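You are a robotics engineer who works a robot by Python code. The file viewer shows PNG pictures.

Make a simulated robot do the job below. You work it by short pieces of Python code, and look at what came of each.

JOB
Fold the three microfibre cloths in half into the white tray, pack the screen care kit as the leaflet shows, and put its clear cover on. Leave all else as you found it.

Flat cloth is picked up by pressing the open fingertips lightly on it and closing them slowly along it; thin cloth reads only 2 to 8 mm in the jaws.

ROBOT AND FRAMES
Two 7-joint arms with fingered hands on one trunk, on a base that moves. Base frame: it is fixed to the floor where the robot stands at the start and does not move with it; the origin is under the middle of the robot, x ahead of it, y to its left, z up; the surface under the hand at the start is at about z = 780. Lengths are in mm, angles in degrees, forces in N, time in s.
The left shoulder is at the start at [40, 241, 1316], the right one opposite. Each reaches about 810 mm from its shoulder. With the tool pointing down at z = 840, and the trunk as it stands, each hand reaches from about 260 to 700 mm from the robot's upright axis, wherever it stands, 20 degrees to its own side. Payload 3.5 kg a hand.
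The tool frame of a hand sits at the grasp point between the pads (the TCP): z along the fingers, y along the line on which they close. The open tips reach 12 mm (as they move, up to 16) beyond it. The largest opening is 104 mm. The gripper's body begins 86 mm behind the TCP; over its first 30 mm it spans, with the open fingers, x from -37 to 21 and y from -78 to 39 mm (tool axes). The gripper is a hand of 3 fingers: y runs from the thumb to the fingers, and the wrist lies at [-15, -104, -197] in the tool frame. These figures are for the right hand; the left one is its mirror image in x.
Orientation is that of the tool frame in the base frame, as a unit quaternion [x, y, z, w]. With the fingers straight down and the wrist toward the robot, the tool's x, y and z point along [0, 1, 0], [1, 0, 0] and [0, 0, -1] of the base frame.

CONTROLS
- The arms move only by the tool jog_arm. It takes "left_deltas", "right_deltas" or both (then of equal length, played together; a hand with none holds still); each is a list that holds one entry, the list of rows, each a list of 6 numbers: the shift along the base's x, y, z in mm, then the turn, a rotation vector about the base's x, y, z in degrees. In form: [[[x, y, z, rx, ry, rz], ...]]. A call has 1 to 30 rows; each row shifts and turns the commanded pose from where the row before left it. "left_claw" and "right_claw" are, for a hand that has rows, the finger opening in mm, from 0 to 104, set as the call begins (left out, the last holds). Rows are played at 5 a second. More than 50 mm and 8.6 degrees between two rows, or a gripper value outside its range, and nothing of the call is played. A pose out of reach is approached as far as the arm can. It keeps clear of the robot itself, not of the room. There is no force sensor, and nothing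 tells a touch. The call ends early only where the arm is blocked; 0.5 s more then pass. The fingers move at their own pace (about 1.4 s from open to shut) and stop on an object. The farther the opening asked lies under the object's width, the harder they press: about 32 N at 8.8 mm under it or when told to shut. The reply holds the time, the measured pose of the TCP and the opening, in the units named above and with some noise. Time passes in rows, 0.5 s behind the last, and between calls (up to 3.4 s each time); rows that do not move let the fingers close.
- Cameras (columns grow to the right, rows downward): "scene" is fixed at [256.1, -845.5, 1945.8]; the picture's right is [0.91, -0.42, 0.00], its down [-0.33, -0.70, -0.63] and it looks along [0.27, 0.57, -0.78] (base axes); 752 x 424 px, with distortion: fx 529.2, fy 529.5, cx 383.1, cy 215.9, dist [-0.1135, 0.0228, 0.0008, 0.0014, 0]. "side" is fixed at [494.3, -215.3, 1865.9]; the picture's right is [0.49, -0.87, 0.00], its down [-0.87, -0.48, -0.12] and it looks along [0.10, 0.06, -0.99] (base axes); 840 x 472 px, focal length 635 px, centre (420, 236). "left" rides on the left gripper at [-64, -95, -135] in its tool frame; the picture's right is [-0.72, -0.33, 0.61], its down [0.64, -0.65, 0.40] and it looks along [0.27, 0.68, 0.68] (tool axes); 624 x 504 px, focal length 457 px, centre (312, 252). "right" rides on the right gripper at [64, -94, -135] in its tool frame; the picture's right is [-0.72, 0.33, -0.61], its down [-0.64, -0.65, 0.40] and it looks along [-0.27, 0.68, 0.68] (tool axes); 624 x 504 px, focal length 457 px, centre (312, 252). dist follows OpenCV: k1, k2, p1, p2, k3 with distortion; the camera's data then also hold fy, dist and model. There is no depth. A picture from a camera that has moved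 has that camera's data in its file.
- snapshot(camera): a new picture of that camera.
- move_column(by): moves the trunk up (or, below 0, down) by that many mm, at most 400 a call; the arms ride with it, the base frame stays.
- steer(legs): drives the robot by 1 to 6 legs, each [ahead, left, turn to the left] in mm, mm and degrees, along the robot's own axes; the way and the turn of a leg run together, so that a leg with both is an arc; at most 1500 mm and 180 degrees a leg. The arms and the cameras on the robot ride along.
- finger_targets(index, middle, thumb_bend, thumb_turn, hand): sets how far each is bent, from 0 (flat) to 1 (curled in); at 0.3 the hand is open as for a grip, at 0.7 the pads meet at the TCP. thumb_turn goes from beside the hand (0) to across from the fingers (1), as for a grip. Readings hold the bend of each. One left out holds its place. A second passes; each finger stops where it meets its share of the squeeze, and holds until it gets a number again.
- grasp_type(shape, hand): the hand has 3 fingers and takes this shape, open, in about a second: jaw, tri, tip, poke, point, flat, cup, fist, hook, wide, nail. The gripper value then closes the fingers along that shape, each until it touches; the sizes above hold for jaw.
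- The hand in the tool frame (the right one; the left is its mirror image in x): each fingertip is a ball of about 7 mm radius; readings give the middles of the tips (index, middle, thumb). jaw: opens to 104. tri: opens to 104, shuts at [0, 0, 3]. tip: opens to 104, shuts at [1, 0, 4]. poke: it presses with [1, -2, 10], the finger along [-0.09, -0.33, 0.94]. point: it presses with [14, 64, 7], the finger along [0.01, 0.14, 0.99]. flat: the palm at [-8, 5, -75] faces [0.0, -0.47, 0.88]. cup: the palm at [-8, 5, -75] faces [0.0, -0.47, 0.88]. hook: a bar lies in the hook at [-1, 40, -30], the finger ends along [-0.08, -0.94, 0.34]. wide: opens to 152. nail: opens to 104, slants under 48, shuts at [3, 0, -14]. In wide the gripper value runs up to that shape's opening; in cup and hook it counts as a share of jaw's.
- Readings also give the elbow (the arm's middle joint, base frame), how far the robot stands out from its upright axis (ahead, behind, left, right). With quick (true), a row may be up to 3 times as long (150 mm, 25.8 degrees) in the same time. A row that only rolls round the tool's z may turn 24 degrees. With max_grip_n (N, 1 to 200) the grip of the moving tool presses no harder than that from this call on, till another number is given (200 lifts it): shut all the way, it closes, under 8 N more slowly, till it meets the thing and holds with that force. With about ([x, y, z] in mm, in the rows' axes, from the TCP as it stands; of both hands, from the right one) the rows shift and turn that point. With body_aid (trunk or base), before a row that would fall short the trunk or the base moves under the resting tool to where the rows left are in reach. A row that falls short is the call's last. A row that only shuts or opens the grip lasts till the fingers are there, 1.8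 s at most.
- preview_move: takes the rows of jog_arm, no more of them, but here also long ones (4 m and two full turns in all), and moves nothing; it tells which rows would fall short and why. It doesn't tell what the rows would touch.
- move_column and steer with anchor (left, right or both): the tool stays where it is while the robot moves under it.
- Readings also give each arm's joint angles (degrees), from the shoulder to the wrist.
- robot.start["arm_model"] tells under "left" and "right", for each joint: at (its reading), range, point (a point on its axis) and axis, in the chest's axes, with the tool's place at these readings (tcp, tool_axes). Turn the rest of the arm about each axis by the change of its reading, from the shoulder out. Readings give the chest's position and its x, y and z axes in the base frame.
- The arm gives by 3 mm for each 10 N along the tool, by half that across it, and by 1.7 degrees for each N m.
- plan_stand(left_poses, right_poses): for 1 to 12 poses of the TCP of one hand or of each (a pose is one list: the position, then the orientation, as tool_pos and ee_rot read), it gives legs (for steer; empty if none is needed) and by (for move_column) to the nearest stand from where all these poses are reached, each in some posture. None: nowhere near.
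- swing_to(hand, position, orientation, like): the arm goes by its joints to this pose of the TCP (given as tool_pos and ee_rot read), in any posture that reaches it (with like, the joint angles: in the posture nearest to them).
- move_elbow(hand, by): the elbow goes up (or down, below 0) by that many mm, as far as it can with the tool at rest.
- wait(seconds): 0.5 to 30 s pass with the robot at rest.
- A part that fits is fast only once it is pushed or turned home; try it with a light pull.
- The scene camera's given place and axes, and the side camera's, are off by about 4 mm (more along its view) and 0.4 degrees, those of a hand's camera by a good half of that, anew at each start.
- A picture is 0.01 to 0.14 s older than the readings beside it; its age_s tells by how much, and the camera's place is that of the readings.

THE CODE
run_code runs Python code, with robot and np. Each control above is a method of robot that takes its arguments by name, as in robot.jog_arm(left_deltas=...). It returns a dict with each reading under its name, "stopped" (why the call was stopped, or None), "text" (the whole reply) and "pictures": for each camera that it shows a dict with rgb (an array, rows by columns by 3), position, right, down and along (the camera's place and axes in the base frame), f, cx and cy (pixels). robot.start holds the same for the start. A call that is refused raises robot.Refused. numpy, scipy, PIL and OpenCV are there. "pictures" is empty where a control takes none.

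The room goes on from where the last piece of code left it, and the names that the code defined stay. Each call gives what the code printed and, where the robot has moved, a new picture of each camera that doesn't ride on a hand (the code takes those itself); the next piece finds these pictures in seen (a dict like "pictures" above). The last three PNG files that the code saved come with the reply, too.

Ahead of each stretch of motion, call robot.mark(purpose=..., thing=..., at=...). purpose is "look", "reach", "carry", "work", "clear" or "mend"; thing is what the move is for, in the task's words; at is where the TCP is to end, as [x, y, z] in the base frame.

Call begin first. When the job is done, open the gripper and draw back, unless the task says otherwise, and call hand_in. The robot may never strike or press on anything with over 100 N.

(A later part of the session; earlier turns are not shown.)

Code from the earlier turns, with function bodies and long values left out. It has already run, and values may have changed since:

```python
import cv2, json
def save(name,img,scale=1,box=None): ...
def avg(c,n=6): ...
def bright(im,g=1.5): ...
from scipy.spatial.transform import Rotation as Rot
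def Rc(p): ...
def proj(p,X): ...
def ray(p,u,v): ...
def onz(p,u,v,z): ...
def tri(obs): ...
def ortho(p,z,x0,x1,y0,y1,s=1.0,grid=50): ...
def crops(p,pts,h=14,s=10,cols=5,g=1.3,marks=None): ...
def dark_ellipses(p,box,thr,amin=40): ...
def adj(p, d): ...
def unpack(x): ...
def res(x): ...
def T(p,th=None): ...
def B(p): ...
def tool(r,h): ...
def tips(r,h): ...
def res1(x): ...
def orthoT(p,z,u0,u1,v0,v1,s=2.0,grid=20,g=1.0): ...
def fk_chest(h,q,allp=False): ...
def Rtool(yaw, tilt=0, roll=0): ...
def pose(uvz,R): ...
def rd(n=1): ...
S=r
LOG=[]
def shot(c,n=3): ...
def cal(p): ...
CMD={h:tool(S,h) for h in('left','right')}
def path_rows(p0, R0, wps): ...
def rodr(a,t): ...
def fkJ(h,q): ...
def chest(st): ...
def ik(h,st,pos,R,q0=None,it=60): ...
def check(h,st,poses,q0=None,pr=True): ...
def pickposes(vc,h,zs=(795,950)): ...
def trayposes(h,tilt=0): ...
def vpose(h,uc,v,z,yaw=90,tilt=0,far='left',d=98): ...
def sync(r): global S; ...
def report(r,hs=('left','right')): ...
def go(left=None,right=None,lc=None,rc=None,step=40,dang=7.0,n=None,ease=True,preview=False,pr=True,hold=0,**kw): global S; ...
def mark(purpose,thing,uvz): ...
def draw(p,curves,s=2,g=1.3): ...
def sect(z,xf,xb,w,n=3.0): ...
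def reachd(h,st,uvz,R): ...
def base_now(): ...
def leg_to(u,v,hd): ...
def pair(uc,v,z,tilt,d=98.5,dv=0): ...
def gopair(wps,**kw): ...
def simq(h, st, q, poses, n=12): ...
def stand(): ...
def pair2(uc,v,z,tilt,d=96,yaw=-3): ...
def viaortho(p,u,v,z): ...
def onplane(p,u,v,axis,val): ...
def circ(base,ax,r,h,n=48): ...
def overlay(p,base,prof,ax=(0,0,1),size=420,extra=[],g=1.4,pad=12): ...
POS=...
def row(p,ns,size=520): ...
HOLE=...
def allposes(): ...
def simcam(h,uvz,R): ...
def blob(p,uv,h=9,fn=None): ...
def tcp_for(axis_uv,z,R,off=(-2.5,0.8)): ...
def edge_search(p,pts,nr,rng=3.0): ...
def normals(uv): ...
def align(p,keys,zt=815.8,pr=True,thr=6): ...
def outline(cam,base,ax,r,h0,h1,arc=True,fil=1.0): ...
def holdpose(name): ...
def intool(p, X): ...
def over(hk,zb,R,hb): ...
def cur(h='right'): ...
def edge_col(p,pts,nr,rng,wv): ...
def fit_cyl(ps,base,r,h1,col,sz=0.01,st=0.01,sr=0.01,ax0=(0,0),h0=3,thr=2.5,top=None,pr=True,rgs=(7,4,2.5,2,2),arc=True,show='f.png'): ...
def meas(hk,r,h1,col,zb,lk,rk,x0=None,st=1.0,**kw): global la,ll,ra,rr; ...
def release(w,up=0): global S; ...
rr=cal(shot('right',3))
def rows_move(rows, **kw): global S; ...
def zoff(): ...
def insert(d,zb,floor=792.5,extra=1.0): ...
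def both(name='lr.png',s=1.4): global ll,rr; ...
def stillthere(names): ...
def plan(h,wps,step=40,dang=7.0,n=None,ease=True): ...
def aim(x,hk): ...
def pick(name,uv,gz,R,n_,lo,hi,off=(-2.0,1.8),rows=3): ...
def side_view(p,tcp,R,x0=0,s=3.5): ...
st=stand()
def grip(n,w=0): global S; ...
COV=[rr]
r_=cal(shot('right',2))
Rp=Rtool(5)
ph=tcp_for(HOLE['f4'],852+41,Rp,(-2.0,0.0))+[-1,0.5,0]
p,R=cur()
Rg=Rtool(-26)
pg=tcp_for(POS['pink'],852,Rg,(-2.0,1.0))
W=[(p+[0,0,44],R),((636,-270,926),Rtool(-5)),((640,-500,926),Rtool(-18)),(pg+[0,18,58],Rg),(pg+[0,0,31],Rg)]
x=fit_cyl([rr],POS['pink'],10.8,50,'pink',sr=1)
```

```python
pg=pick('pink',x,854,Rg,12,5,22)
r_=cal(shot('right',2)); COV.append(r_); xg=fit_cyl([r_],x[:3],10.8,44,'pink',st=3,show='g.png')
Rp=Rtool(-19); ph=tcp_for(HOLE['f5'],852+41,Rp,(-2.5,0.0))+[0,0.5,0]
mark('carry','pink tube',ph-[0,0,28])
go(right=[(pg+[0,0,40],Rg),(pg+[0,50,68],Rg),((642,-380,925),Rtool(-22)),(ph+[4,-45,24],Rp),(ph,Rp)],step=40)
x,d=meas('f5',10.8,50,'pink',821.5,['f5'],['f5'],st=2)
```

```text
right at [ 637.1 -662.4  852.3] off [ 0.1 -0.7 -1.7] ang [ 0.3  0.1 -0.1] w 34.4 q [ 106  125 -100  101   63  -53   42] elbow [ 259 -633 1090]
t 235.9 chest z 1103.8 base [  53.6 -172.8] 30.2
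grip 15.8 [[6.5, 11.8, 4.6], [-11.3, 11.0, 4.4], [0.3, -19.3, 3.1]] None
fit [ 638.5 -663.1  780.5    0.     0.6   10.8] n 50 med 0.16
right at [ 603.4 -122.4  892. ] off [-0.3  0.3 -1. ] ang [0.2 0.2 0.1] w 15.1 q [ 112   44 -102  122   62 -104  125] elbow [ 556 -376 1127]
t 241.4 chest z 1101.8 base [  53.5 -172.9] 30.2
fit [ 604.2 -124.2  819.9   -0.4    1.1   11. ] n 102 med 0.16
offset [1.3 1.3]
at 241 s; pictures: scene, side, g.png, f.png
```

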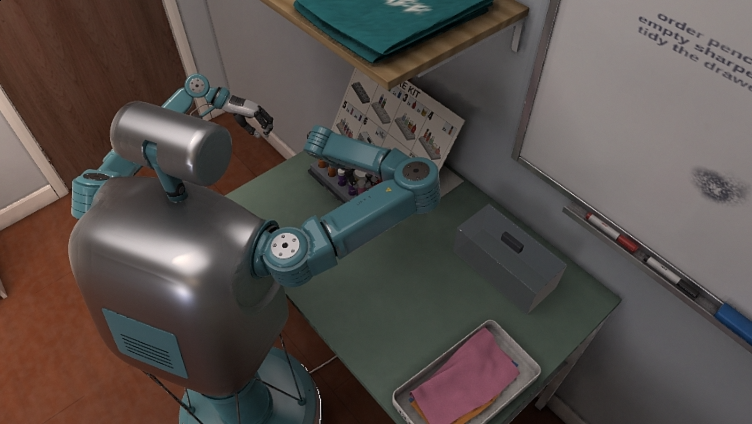

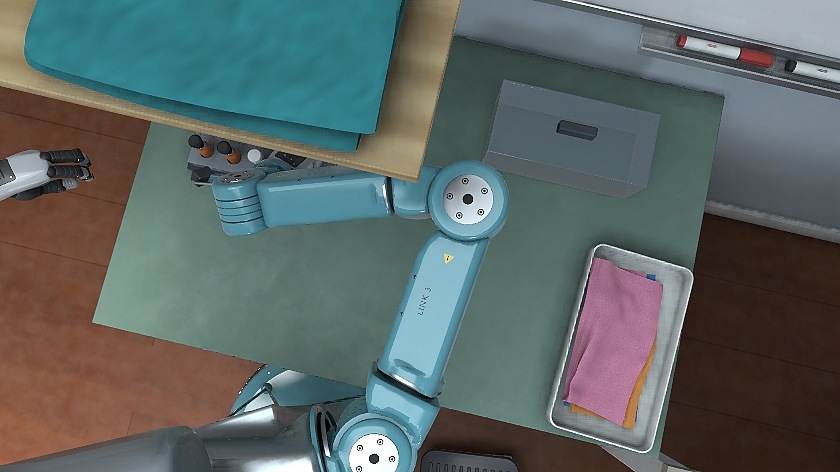

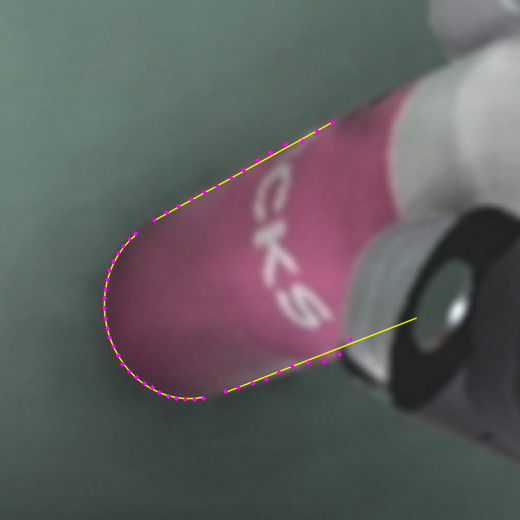

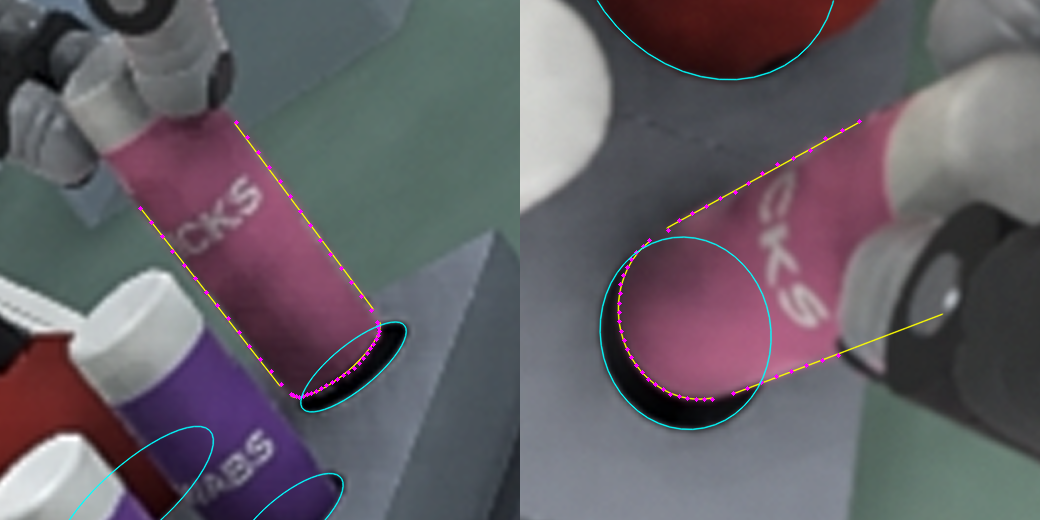

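```python
insert(aim(x,'f5'),x[2]); both()
```

```text
right at [ 602.3 -124.1  882.1] off [-0.2  0.  -1.3] ang [0.1 0.1 0.1] w 14.2 q [ 110   44 -102  122   61 -104  125] elbow [ 554 -373 1126]
t 242.4 chest z 1101.8 base [  53.6 -172.8] 30.2
right at [ 603.2 -124.3  864. ] off [ 0.7 -0.1 -0.6] ang [0.2 0.2 0.1] w 13.3 q [ 108   44 -103  122   59 -102  126] elbow [ 558 -375 1111]
t 243.5 chest z 1101.9 base [  53.6 -172.8] 30.2
give 0.3934911086637385
at 243 s; pictures: scene, side, lr.png
```

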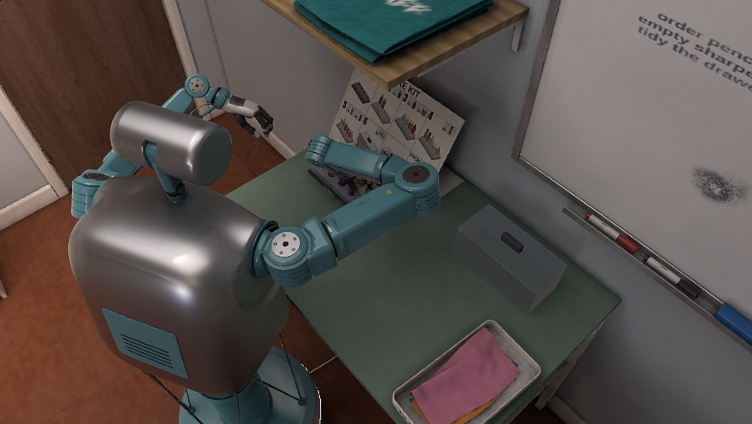

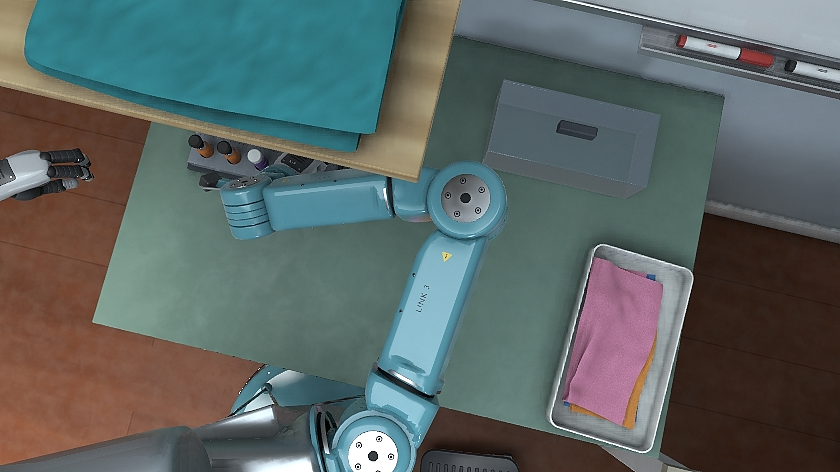

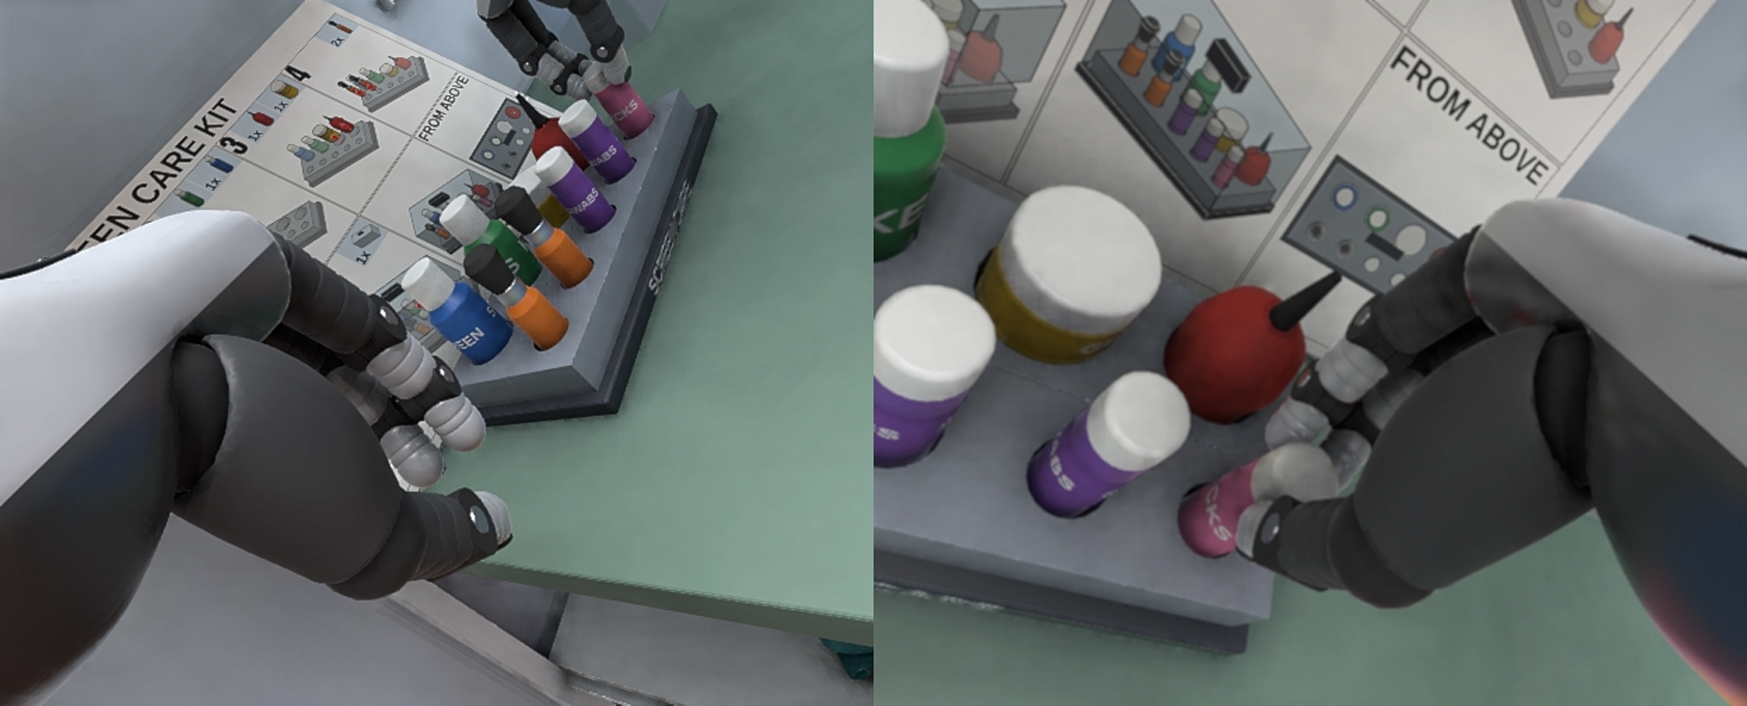

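```python
Rs=[q for q in LOG if q['cam']=='right']; Ls=[q for q in LOG if q['cam']=='left']
for i,q in enumerate(Rs):
    if i>len(Rs)-42: print(i,np.round(T(q['position'])),end='; ')
n0=len(Rs)-40
tiles=[cv2.putText(cv2.resize(bright(q['rgb'],1.3),None,fx=.36,fy=.36,interpolation=cv2.INTER_AREA),str(n0+i),(5,25),0,0.8,(255,255,0),2) for i,q in enumerate(Rs[n0:])]
save('o.png',np.vstack([np.hstack(tiles[i:i+8]) for i in range(0,40,8)]))
```

```text
25 [ 267. -306.  928.]; 26 [ 272. -469. 1081.]; 27 [ 280. -699.  972.]; 28 [ 284. -751. 1118.]; 29 [ 281. -696.  977.]; 30 [ 277. -630. 1041.]; 31 [ 497. -384. 1032.]; 32 [ 499. -384. 1002.]; 33 [ 541.   65. 1043.]; 34 [ 543.   71. 1040.]; 35 [ 542.   70. 1011.]; 36 [ 472. -197. 1033.]; 37 [ 546.   26. 1042.]; 38 [ 544.   26. 1012.]; 39 [ 676. -275. 1006.]; 40 [554. -67. 998.]; 41 [553. -67. 970.]; 42 [ 752. -327.  999.]; 43 [ 558.    3. 1007.]; 44 [555.   0. 980.]; 45 [ 516. -247. 1026.]; 46 [ 513. -247.  996.]; 47 [ 486.   16. 1038.]; 48 [ 487.   14. 1007.]; 49 [ 572.  113. 1027.]; 50 [ 572.  113. 1027.]; 51 [571. 120. 998.]; 52 [ 491.   37. 1036.]; 53 [ 493.   37. 1008.]; 54 [ 860. -325. 1018.]; 55 [ 860. -326.  988.]; 56 [ 511.   42. 1028.]; 57 [ 513.   39. 1000.]; 58 [ 642. -620. 1018.]; 59 [ 642. -619.  988.]; 60 [ 503.  -19. 1028.]; 61 [ 503.  -17. 1001.]; 62 [ 583. -559. 1017.]; 63 [ 582. -562.  990.]; 64 [ 535.  -31. 1029.]; 65 [ 535.  -31. 1002.];
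at 243 s; pictures: o.png
```

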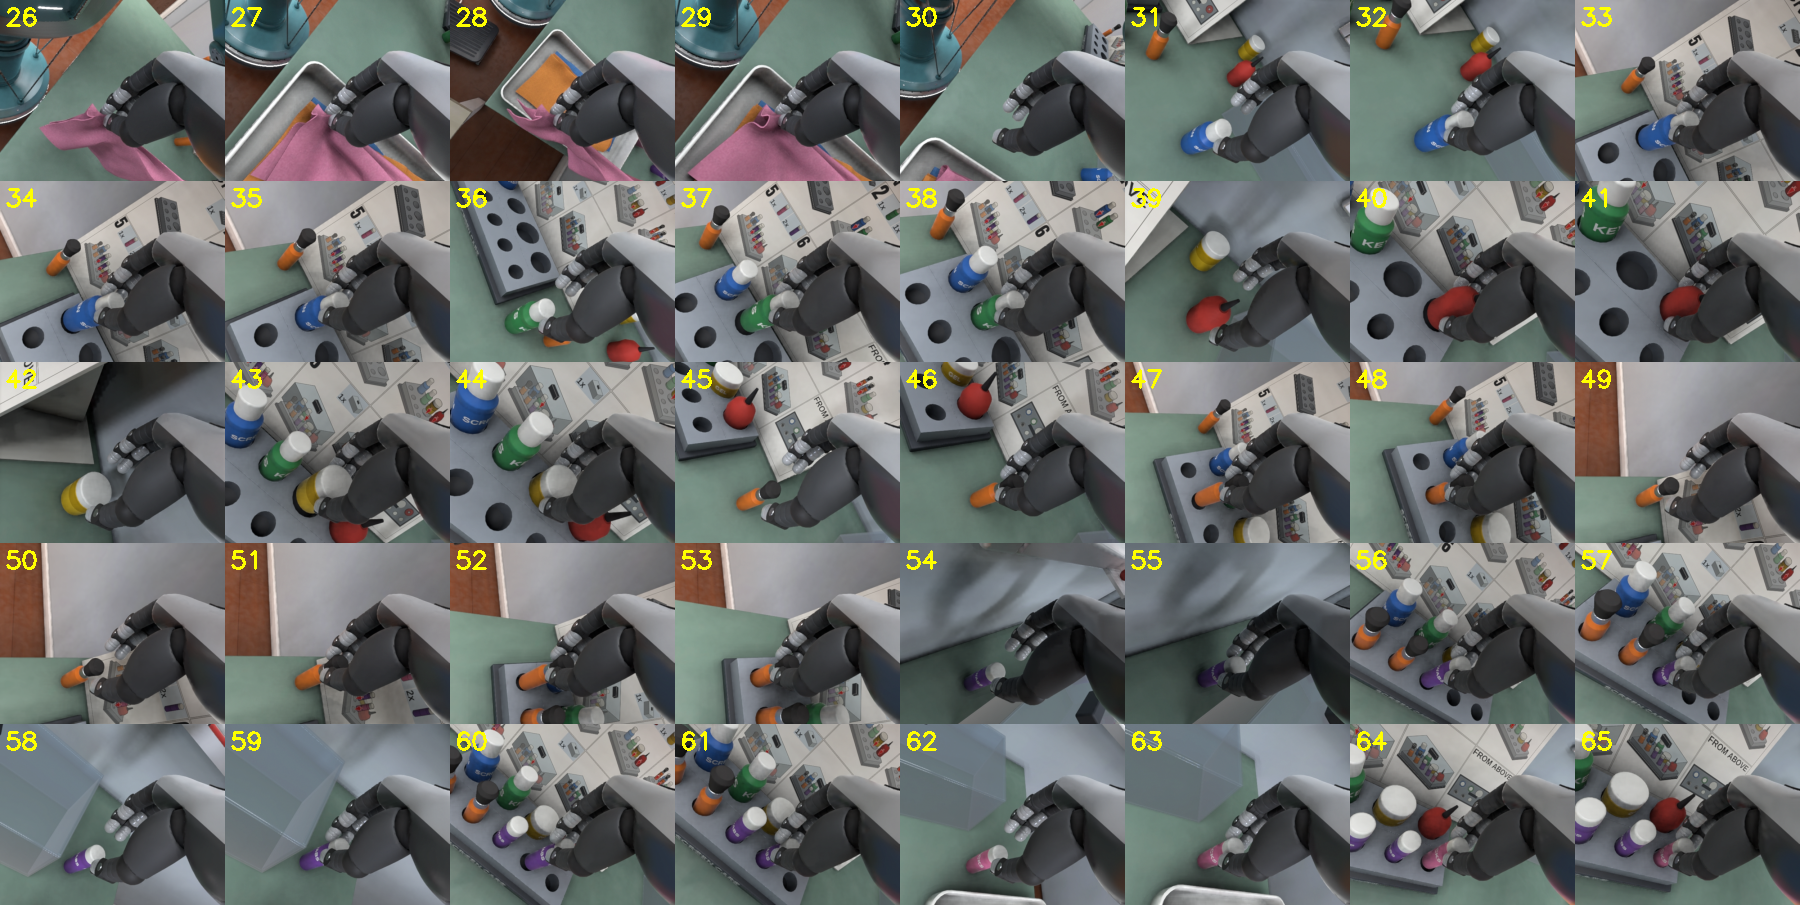

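```python
L0=None
for i in range(len(Ls)-1,0,-1):
    if np.linalg.norm(Ls[i]['position']-Ls[-1]['position'])>15: L0=Ls[i+1]; break
LA=align(cal(L0),list(HOLE)); R36=align(cal(Rs[36]),['f2','f3','f4','f5','k2','k3','k4']); R48=align(cal(Rs[48]),['f1','f3']); R33=align(cal(Rs[33]),['f1','k2'])
save('o.png',np.vstack([orthoT(LA,815.8,560,700,-170,110,s=5,grid=10,g=1.5),orthoT(R36,815.8,560,700,-170,110,s=5,grid=10,g=1.5)]))
save('a.png',np.vstack([orthoT(LA,793,560,700,-170,110,s=5,grid=10,g=2),orthoT(R36,793,560,700,-170,110,s=5,grid=10,g=2)]))
```

```text
left align [ 1.5 -0.5  1.3  0.  -0.  -0. ] n 369 med 0.07
right align [ 1.2  0.5 -0.7  0.   0.  -0. ] n 287 med 0.12
right align [ 1.6  0.4  0.6 -0.6  0.   0.1] n 79 med 0.33
right align [-0.  -0.1 -0.2 -0.3  0.1 -0.1] n 68 med 0.35
at 243 s; pictures: o.png, a.png
```

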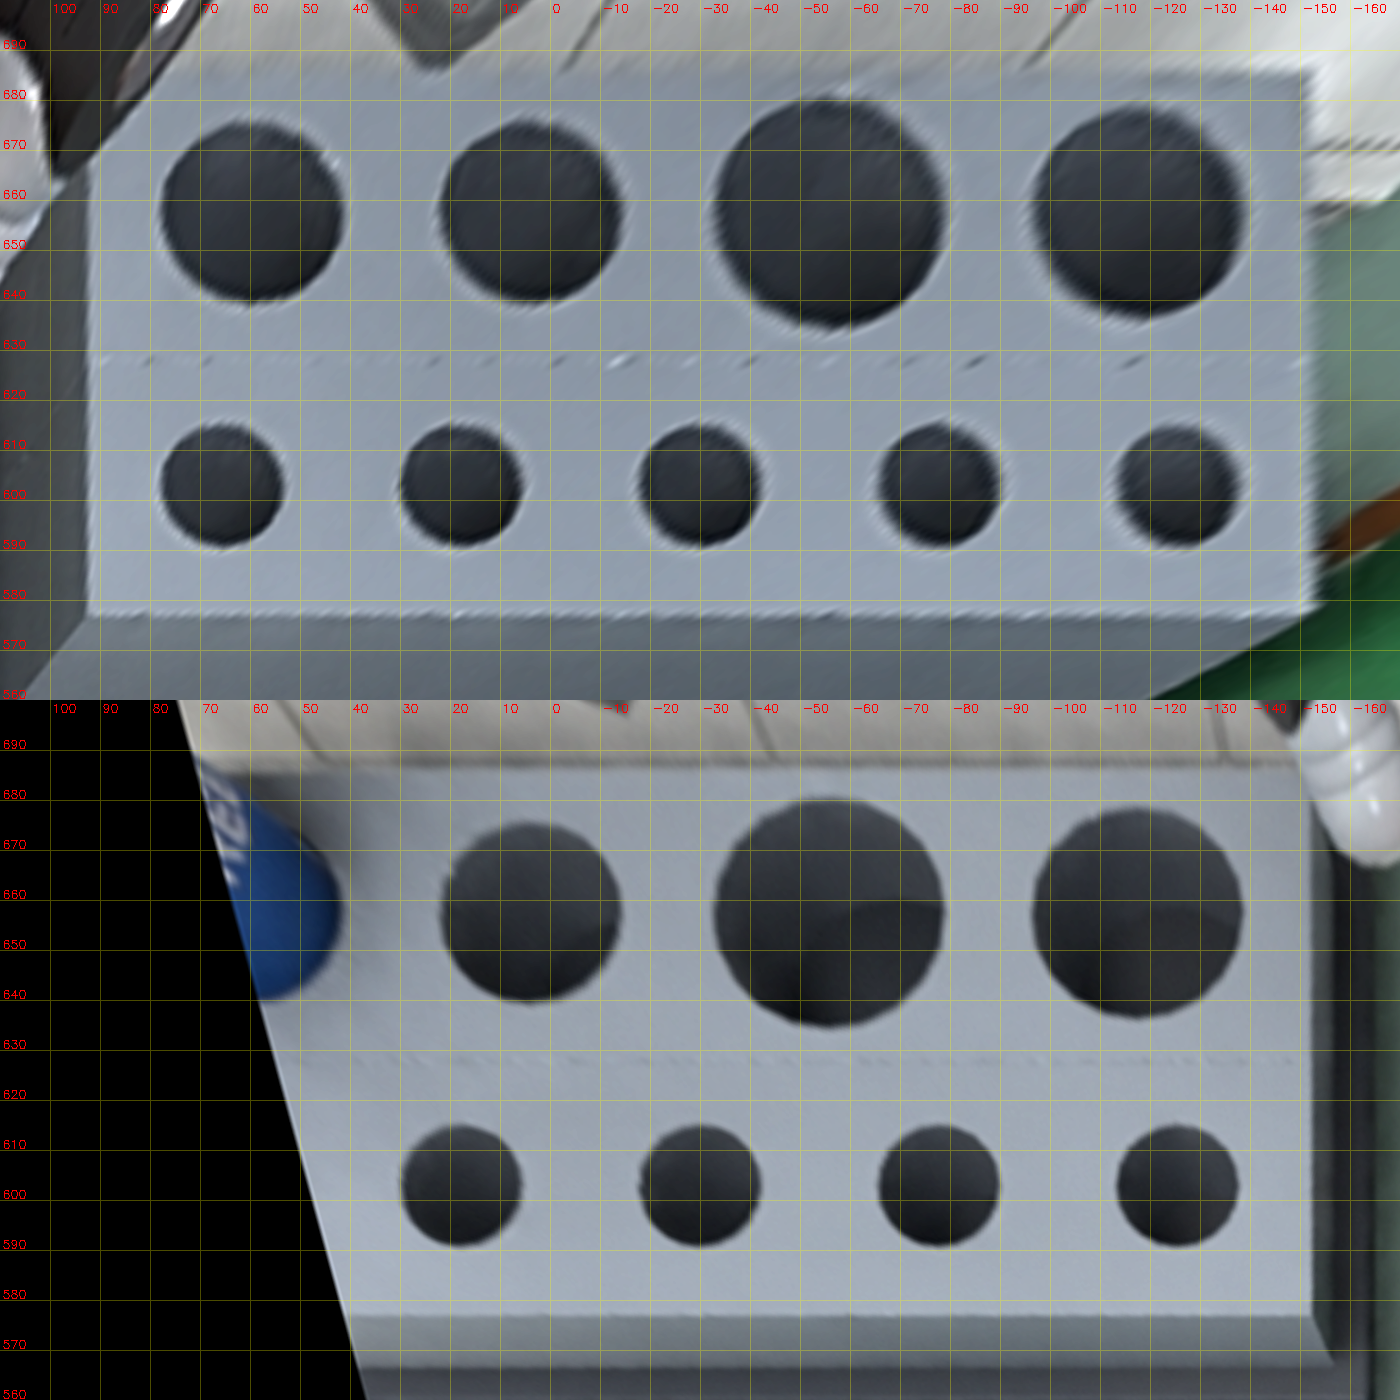

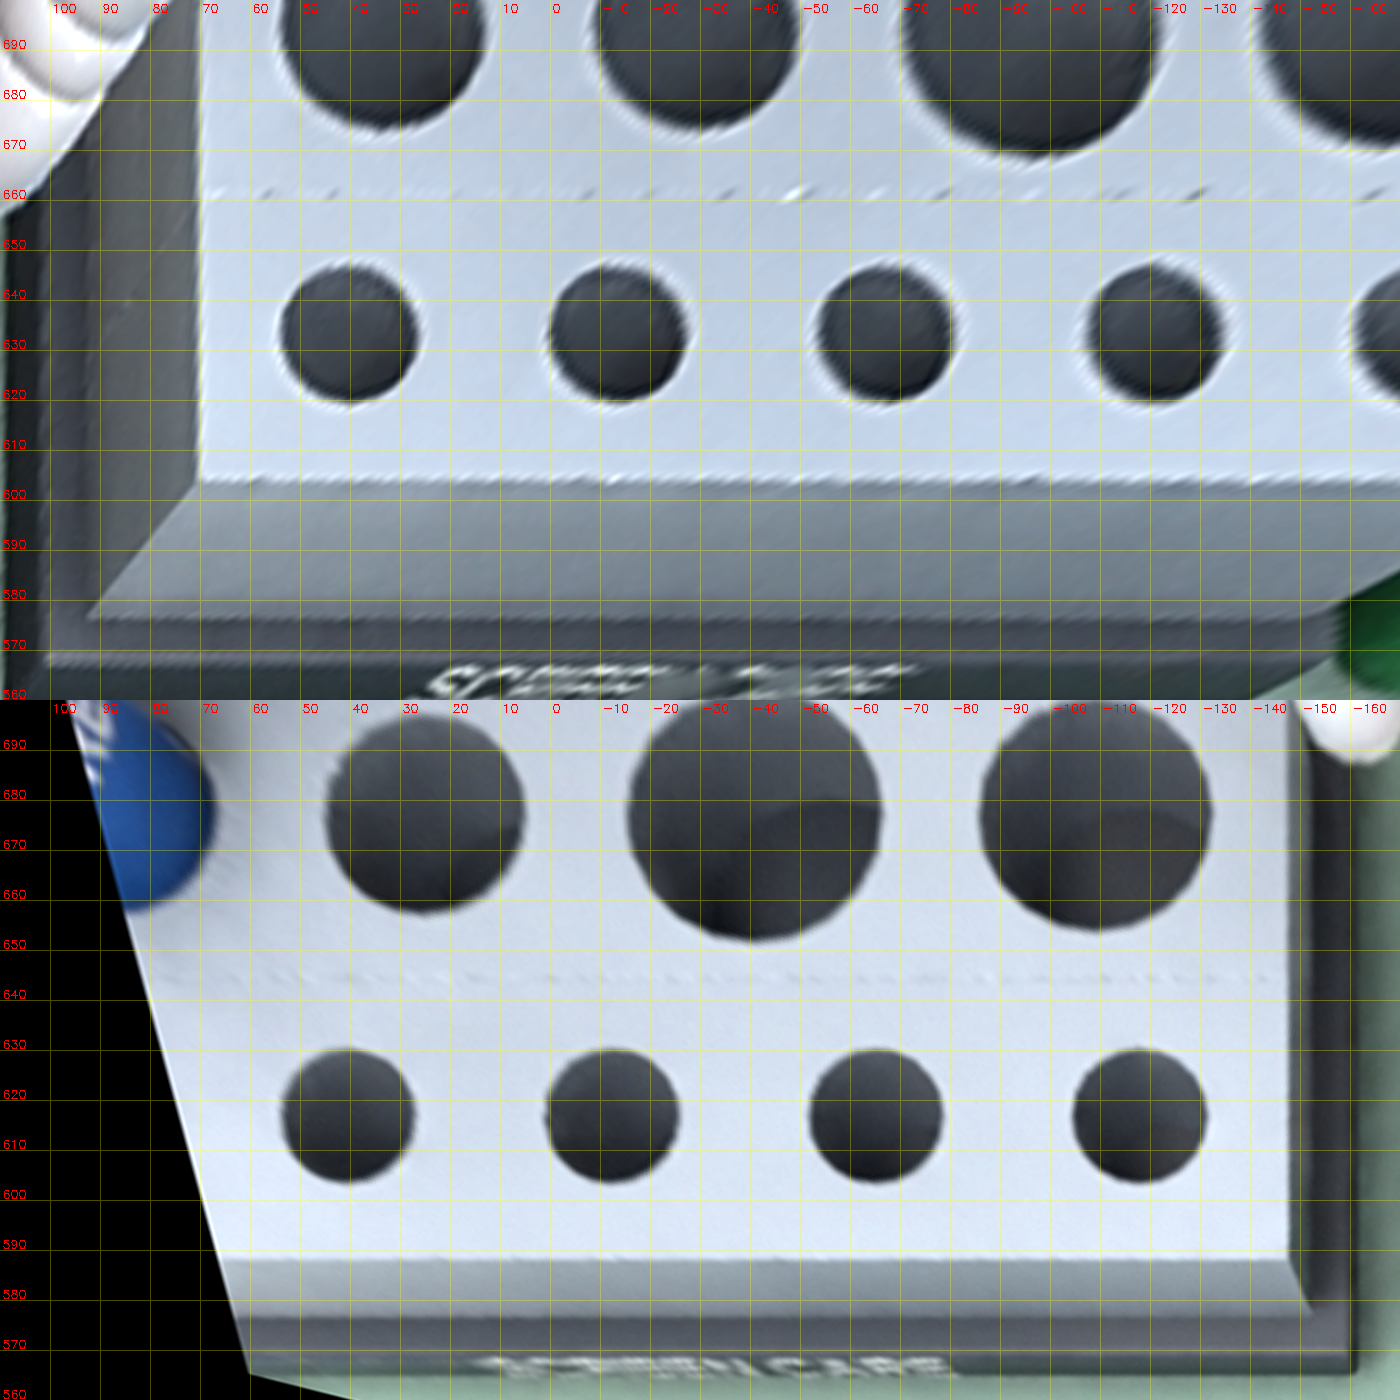

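```python
def boxedges(c,hu,hv,z0,z1,R=None):
    # c: middle of the bottom; returns the 12 edges as pairs of points
    R=Rot.identity() if R is None else R
    P=lambda i,j,k:np.array(c,float)+R.apply([i*hu,j*hv,(z0,z1)[k]])
    E={}
    for k,kn in((0,'b'),(1,'t')):
        E[kn+'F']=(P(-1,1,k),P(-1,-1,k)); E[kn+'B']=(P(1,1,k),P(1,-1,k)); E[kn+'L']=(P(-1,1,k),P(1,1,k)); E[kn+'R']=(P(-1,-1,k),P(1,-1,k))
    for i,a in((-1,'F'),(1,'B')):
        for j,b in((1,'L'),(-1,'R')): E['v'+a+b]=(P(i,j,0),P(i,j,1))
    return E
def drawE(p,Es,s=2,box=None,g=1.3,al=0.55,gamma=None):
    im=bright(p['rgb'],g); x0,y0=(0,0) if box is None else box[:2]
    if box is not None: im=im[box[1]:box[3],box[0]:box[2]]
    im=cv2.resize(im,None,fx=s,fy=s,interpolation=cv2.INTER_CUBIC); ov=im.copy()
    for E,col in zip(Es,[(255,255,0),(0,255,255),(255,0,255),(0,255,0)]):
        for a,b in E.values():
            X=B(np.linspace(a,b,30)); ok=((X-p['position'])@p['along'])>20
            if ok.sum()<2: continue
            uv=(proj(p,X[ok])-[x0,y0]+0.5)*s-0.5
            for k in range(0,len(uv)-1,2): cv2.line(ov,tuple(np.round(uv[k]*16).astype(int).tolist()),tuple(np.round(uv[k+1]*16).astype(int).tolist()),col,1,cv2.LINE_AA,4)
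    return cv2.addWeighted(im,1-al,ov,al,0)
Ec=boxedges((752.7,-521,780.5),59.2,128,0,106.5); Eh=boxedges((753.7,-521.5,780.5),7,30,106.5,124.5)
sc=cal(shot('scene',6)); sd=cal(shot('side',6))
save('o.png',np.vstack([np.hstack([drawE(cal(Rs[i]),[Ec,Eh],s=1.5) for i in(58,62)]),np.hstack([drawE(cal(Rs[i]),[Ec,Eh],s=1.5) for i in(54,39)])]))
save('a.png',np.hstack([drawE(sd,[Ec,Eh],s=5,box=(470,65,680,210)),drawE(sc,[Ec,Eh],s=5,box=(440,185,580,330),g=1.8)]))
```

```text
at 243 s; pictures: o.png, a.png
```

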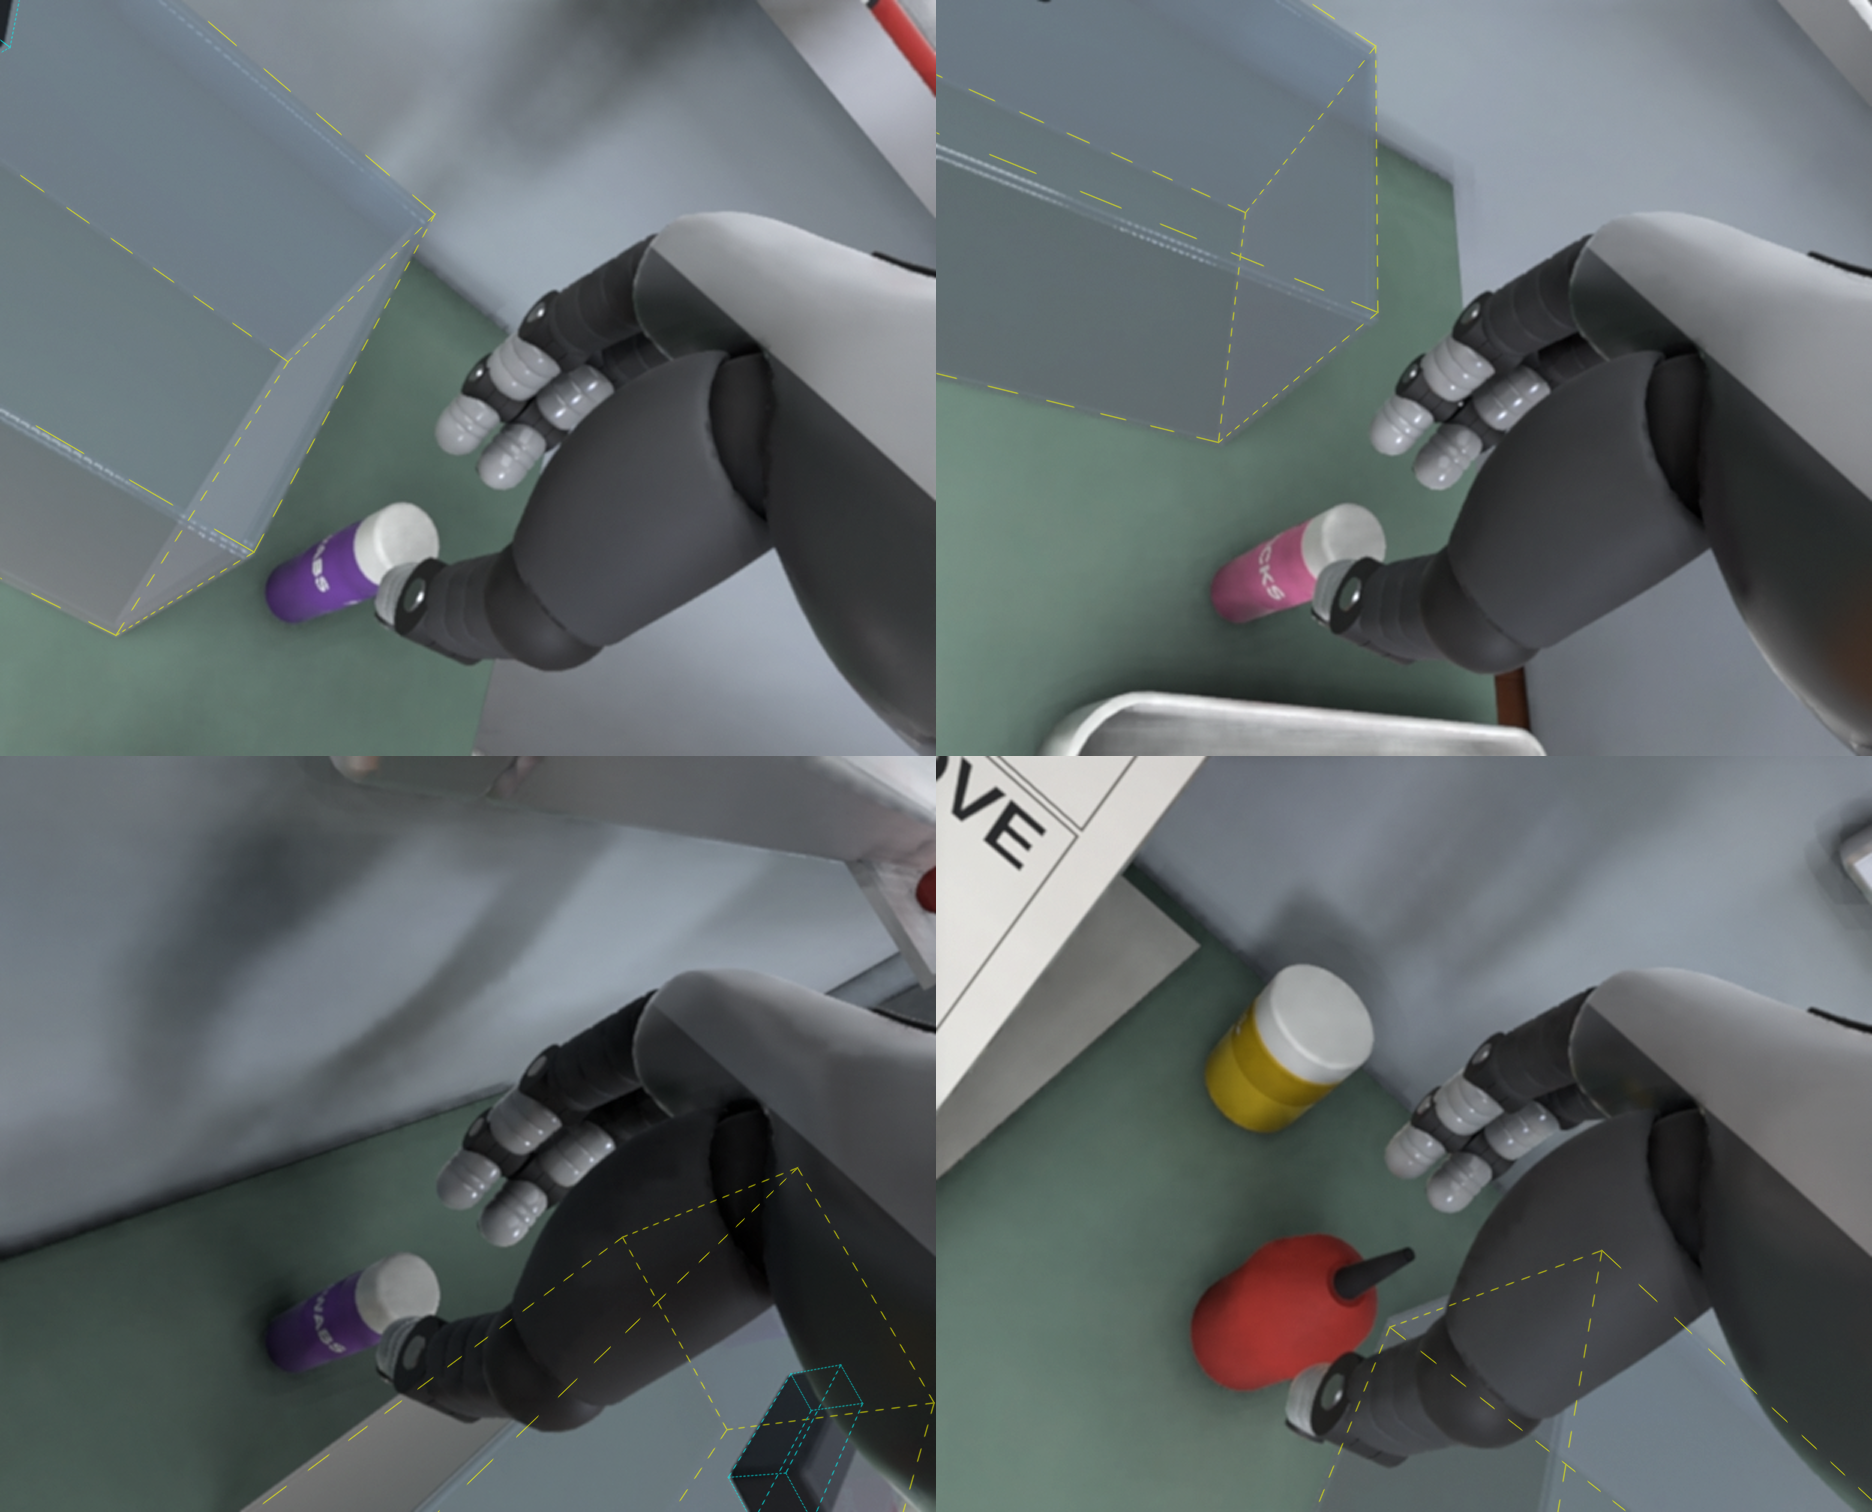

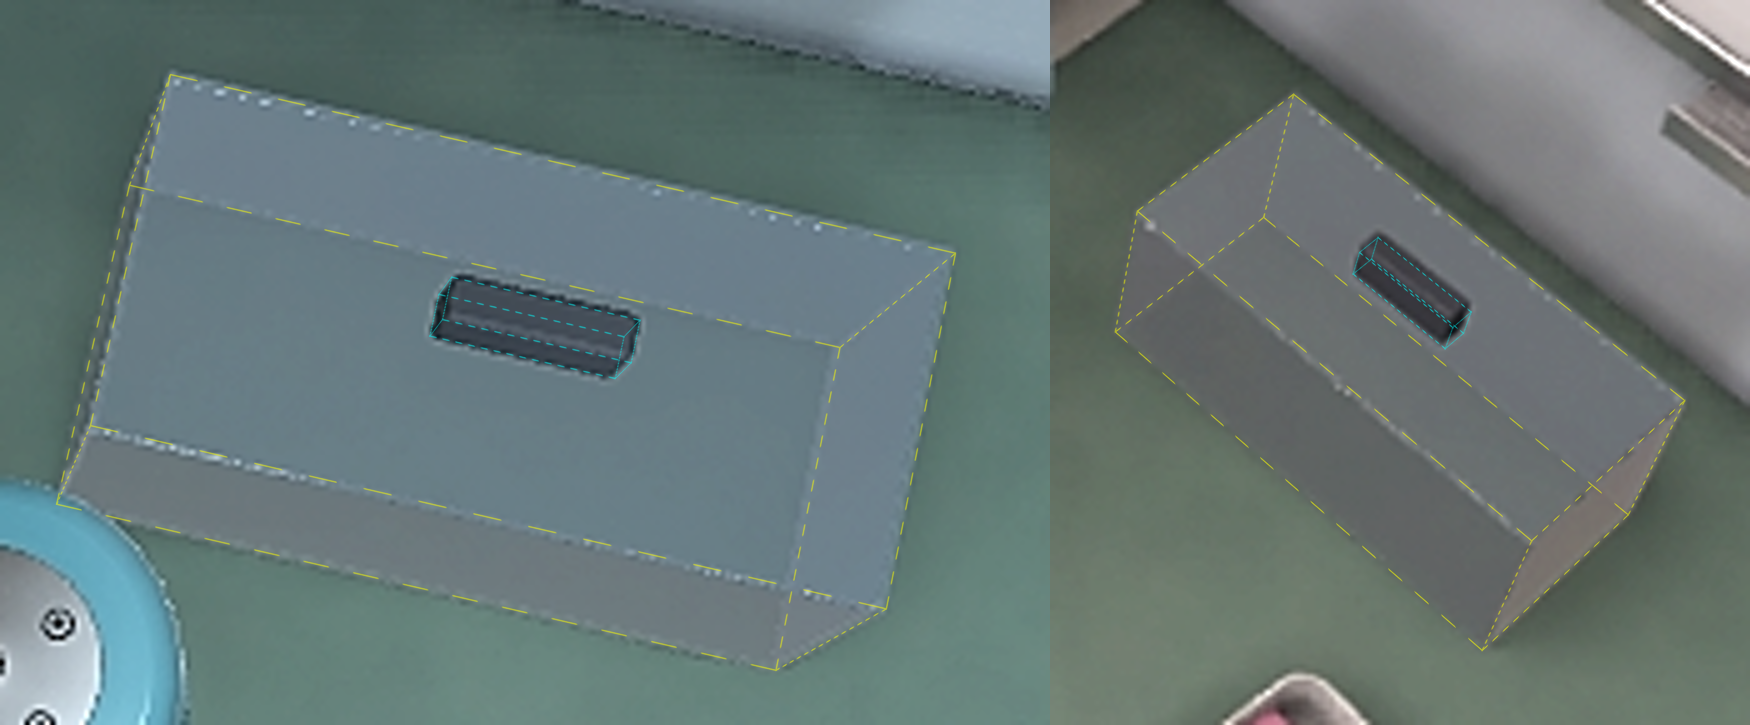

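```python
p,R=cur()
Rg=Rtool(0); pg=np.array([753.0,-520.0,899.0])
W=[(p+[0,0,44],R),((655,-300,935),Rtool(-12)),((735,-490,948),Rtool(-2)),(pg+[0,0,26],Rg)]
allw=W+[(pg,Rg),(pg+[0,0,40],Rg),((675,-420,990),Rg),((640,-290,1022),Rg),((631,-29,1022),Rg),((631,-29,945),Rg),((631,-29,905),Rg)]
rows=[]; p0,R0=CMD['right']
for q,Rq in allw:
    rows.append([*map(float,B(q)-p0),*map(float,(Rq*R0.inv()).as_rotvec(degrees=True))]); p0,R0=B(q),Rq
pv=robot.preview_move(right_deltas=[rows])['text']; print(pv)
for o in simq('right',st,S['right_joint angles'],allw)[-5:]: print(np.round(o[0]),np.round(o[1]),np.round(o[2]),'%.1f'%o[3])
assert 'fall short' not in pv
mark('clear','pink tube',p+[0,0,50])
release(33)
mark('reach','clear cover',pg)
go(right=W,step=42)
both(); COV.append(rr)
save('o.png',drawE(rr,[Ec,Eh],s=2.4))
```

```text
every row is in reach
right fingertips at the last pose, as now bent (base frame): [[625.0, 154.0, 900.0], [629.0, 138.0, 900.0], [598.0, 141.0, 901.0]]
[125. 102. -92. 119.  70. -85.  45.] [ 378. -610. 1084.] [ 571. -435. 1187.] 0.0
[127.  82. -90. 128.  72. -97.  71.] [ 457. -558. 1128.] [ 536. -305. 1219.] 0.0
[121.  32. -92. 100.  71. -99.  94.] [ 543. -322. 1187.] [ 527.  -44. 1219.] 0.0
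[114.  33. -97. 105.  63. -94. 101.] [ 552. -323. 1151.] [ 527.  -44. 1142.] 0.0
[ 110.   33. -100.  105.   59.  -92.  103.] [ 555. -321. 1132.] [ 527.  -44. 1102.] 0.0
right at [ 753.1 -520.3  922.9] off [ 0.1 -0.3 -2.1] ang [ 0.2  0.1 -0.5] w 32.2 q [ 124  102 -102   92   72  -64   23] elbow [ 383 -604 1080]
t 248.0 chest z 1103.6 base [  53.6 -172.8] 30.2
at 248 s; pictures: scene, side, lr.png, o.png
```

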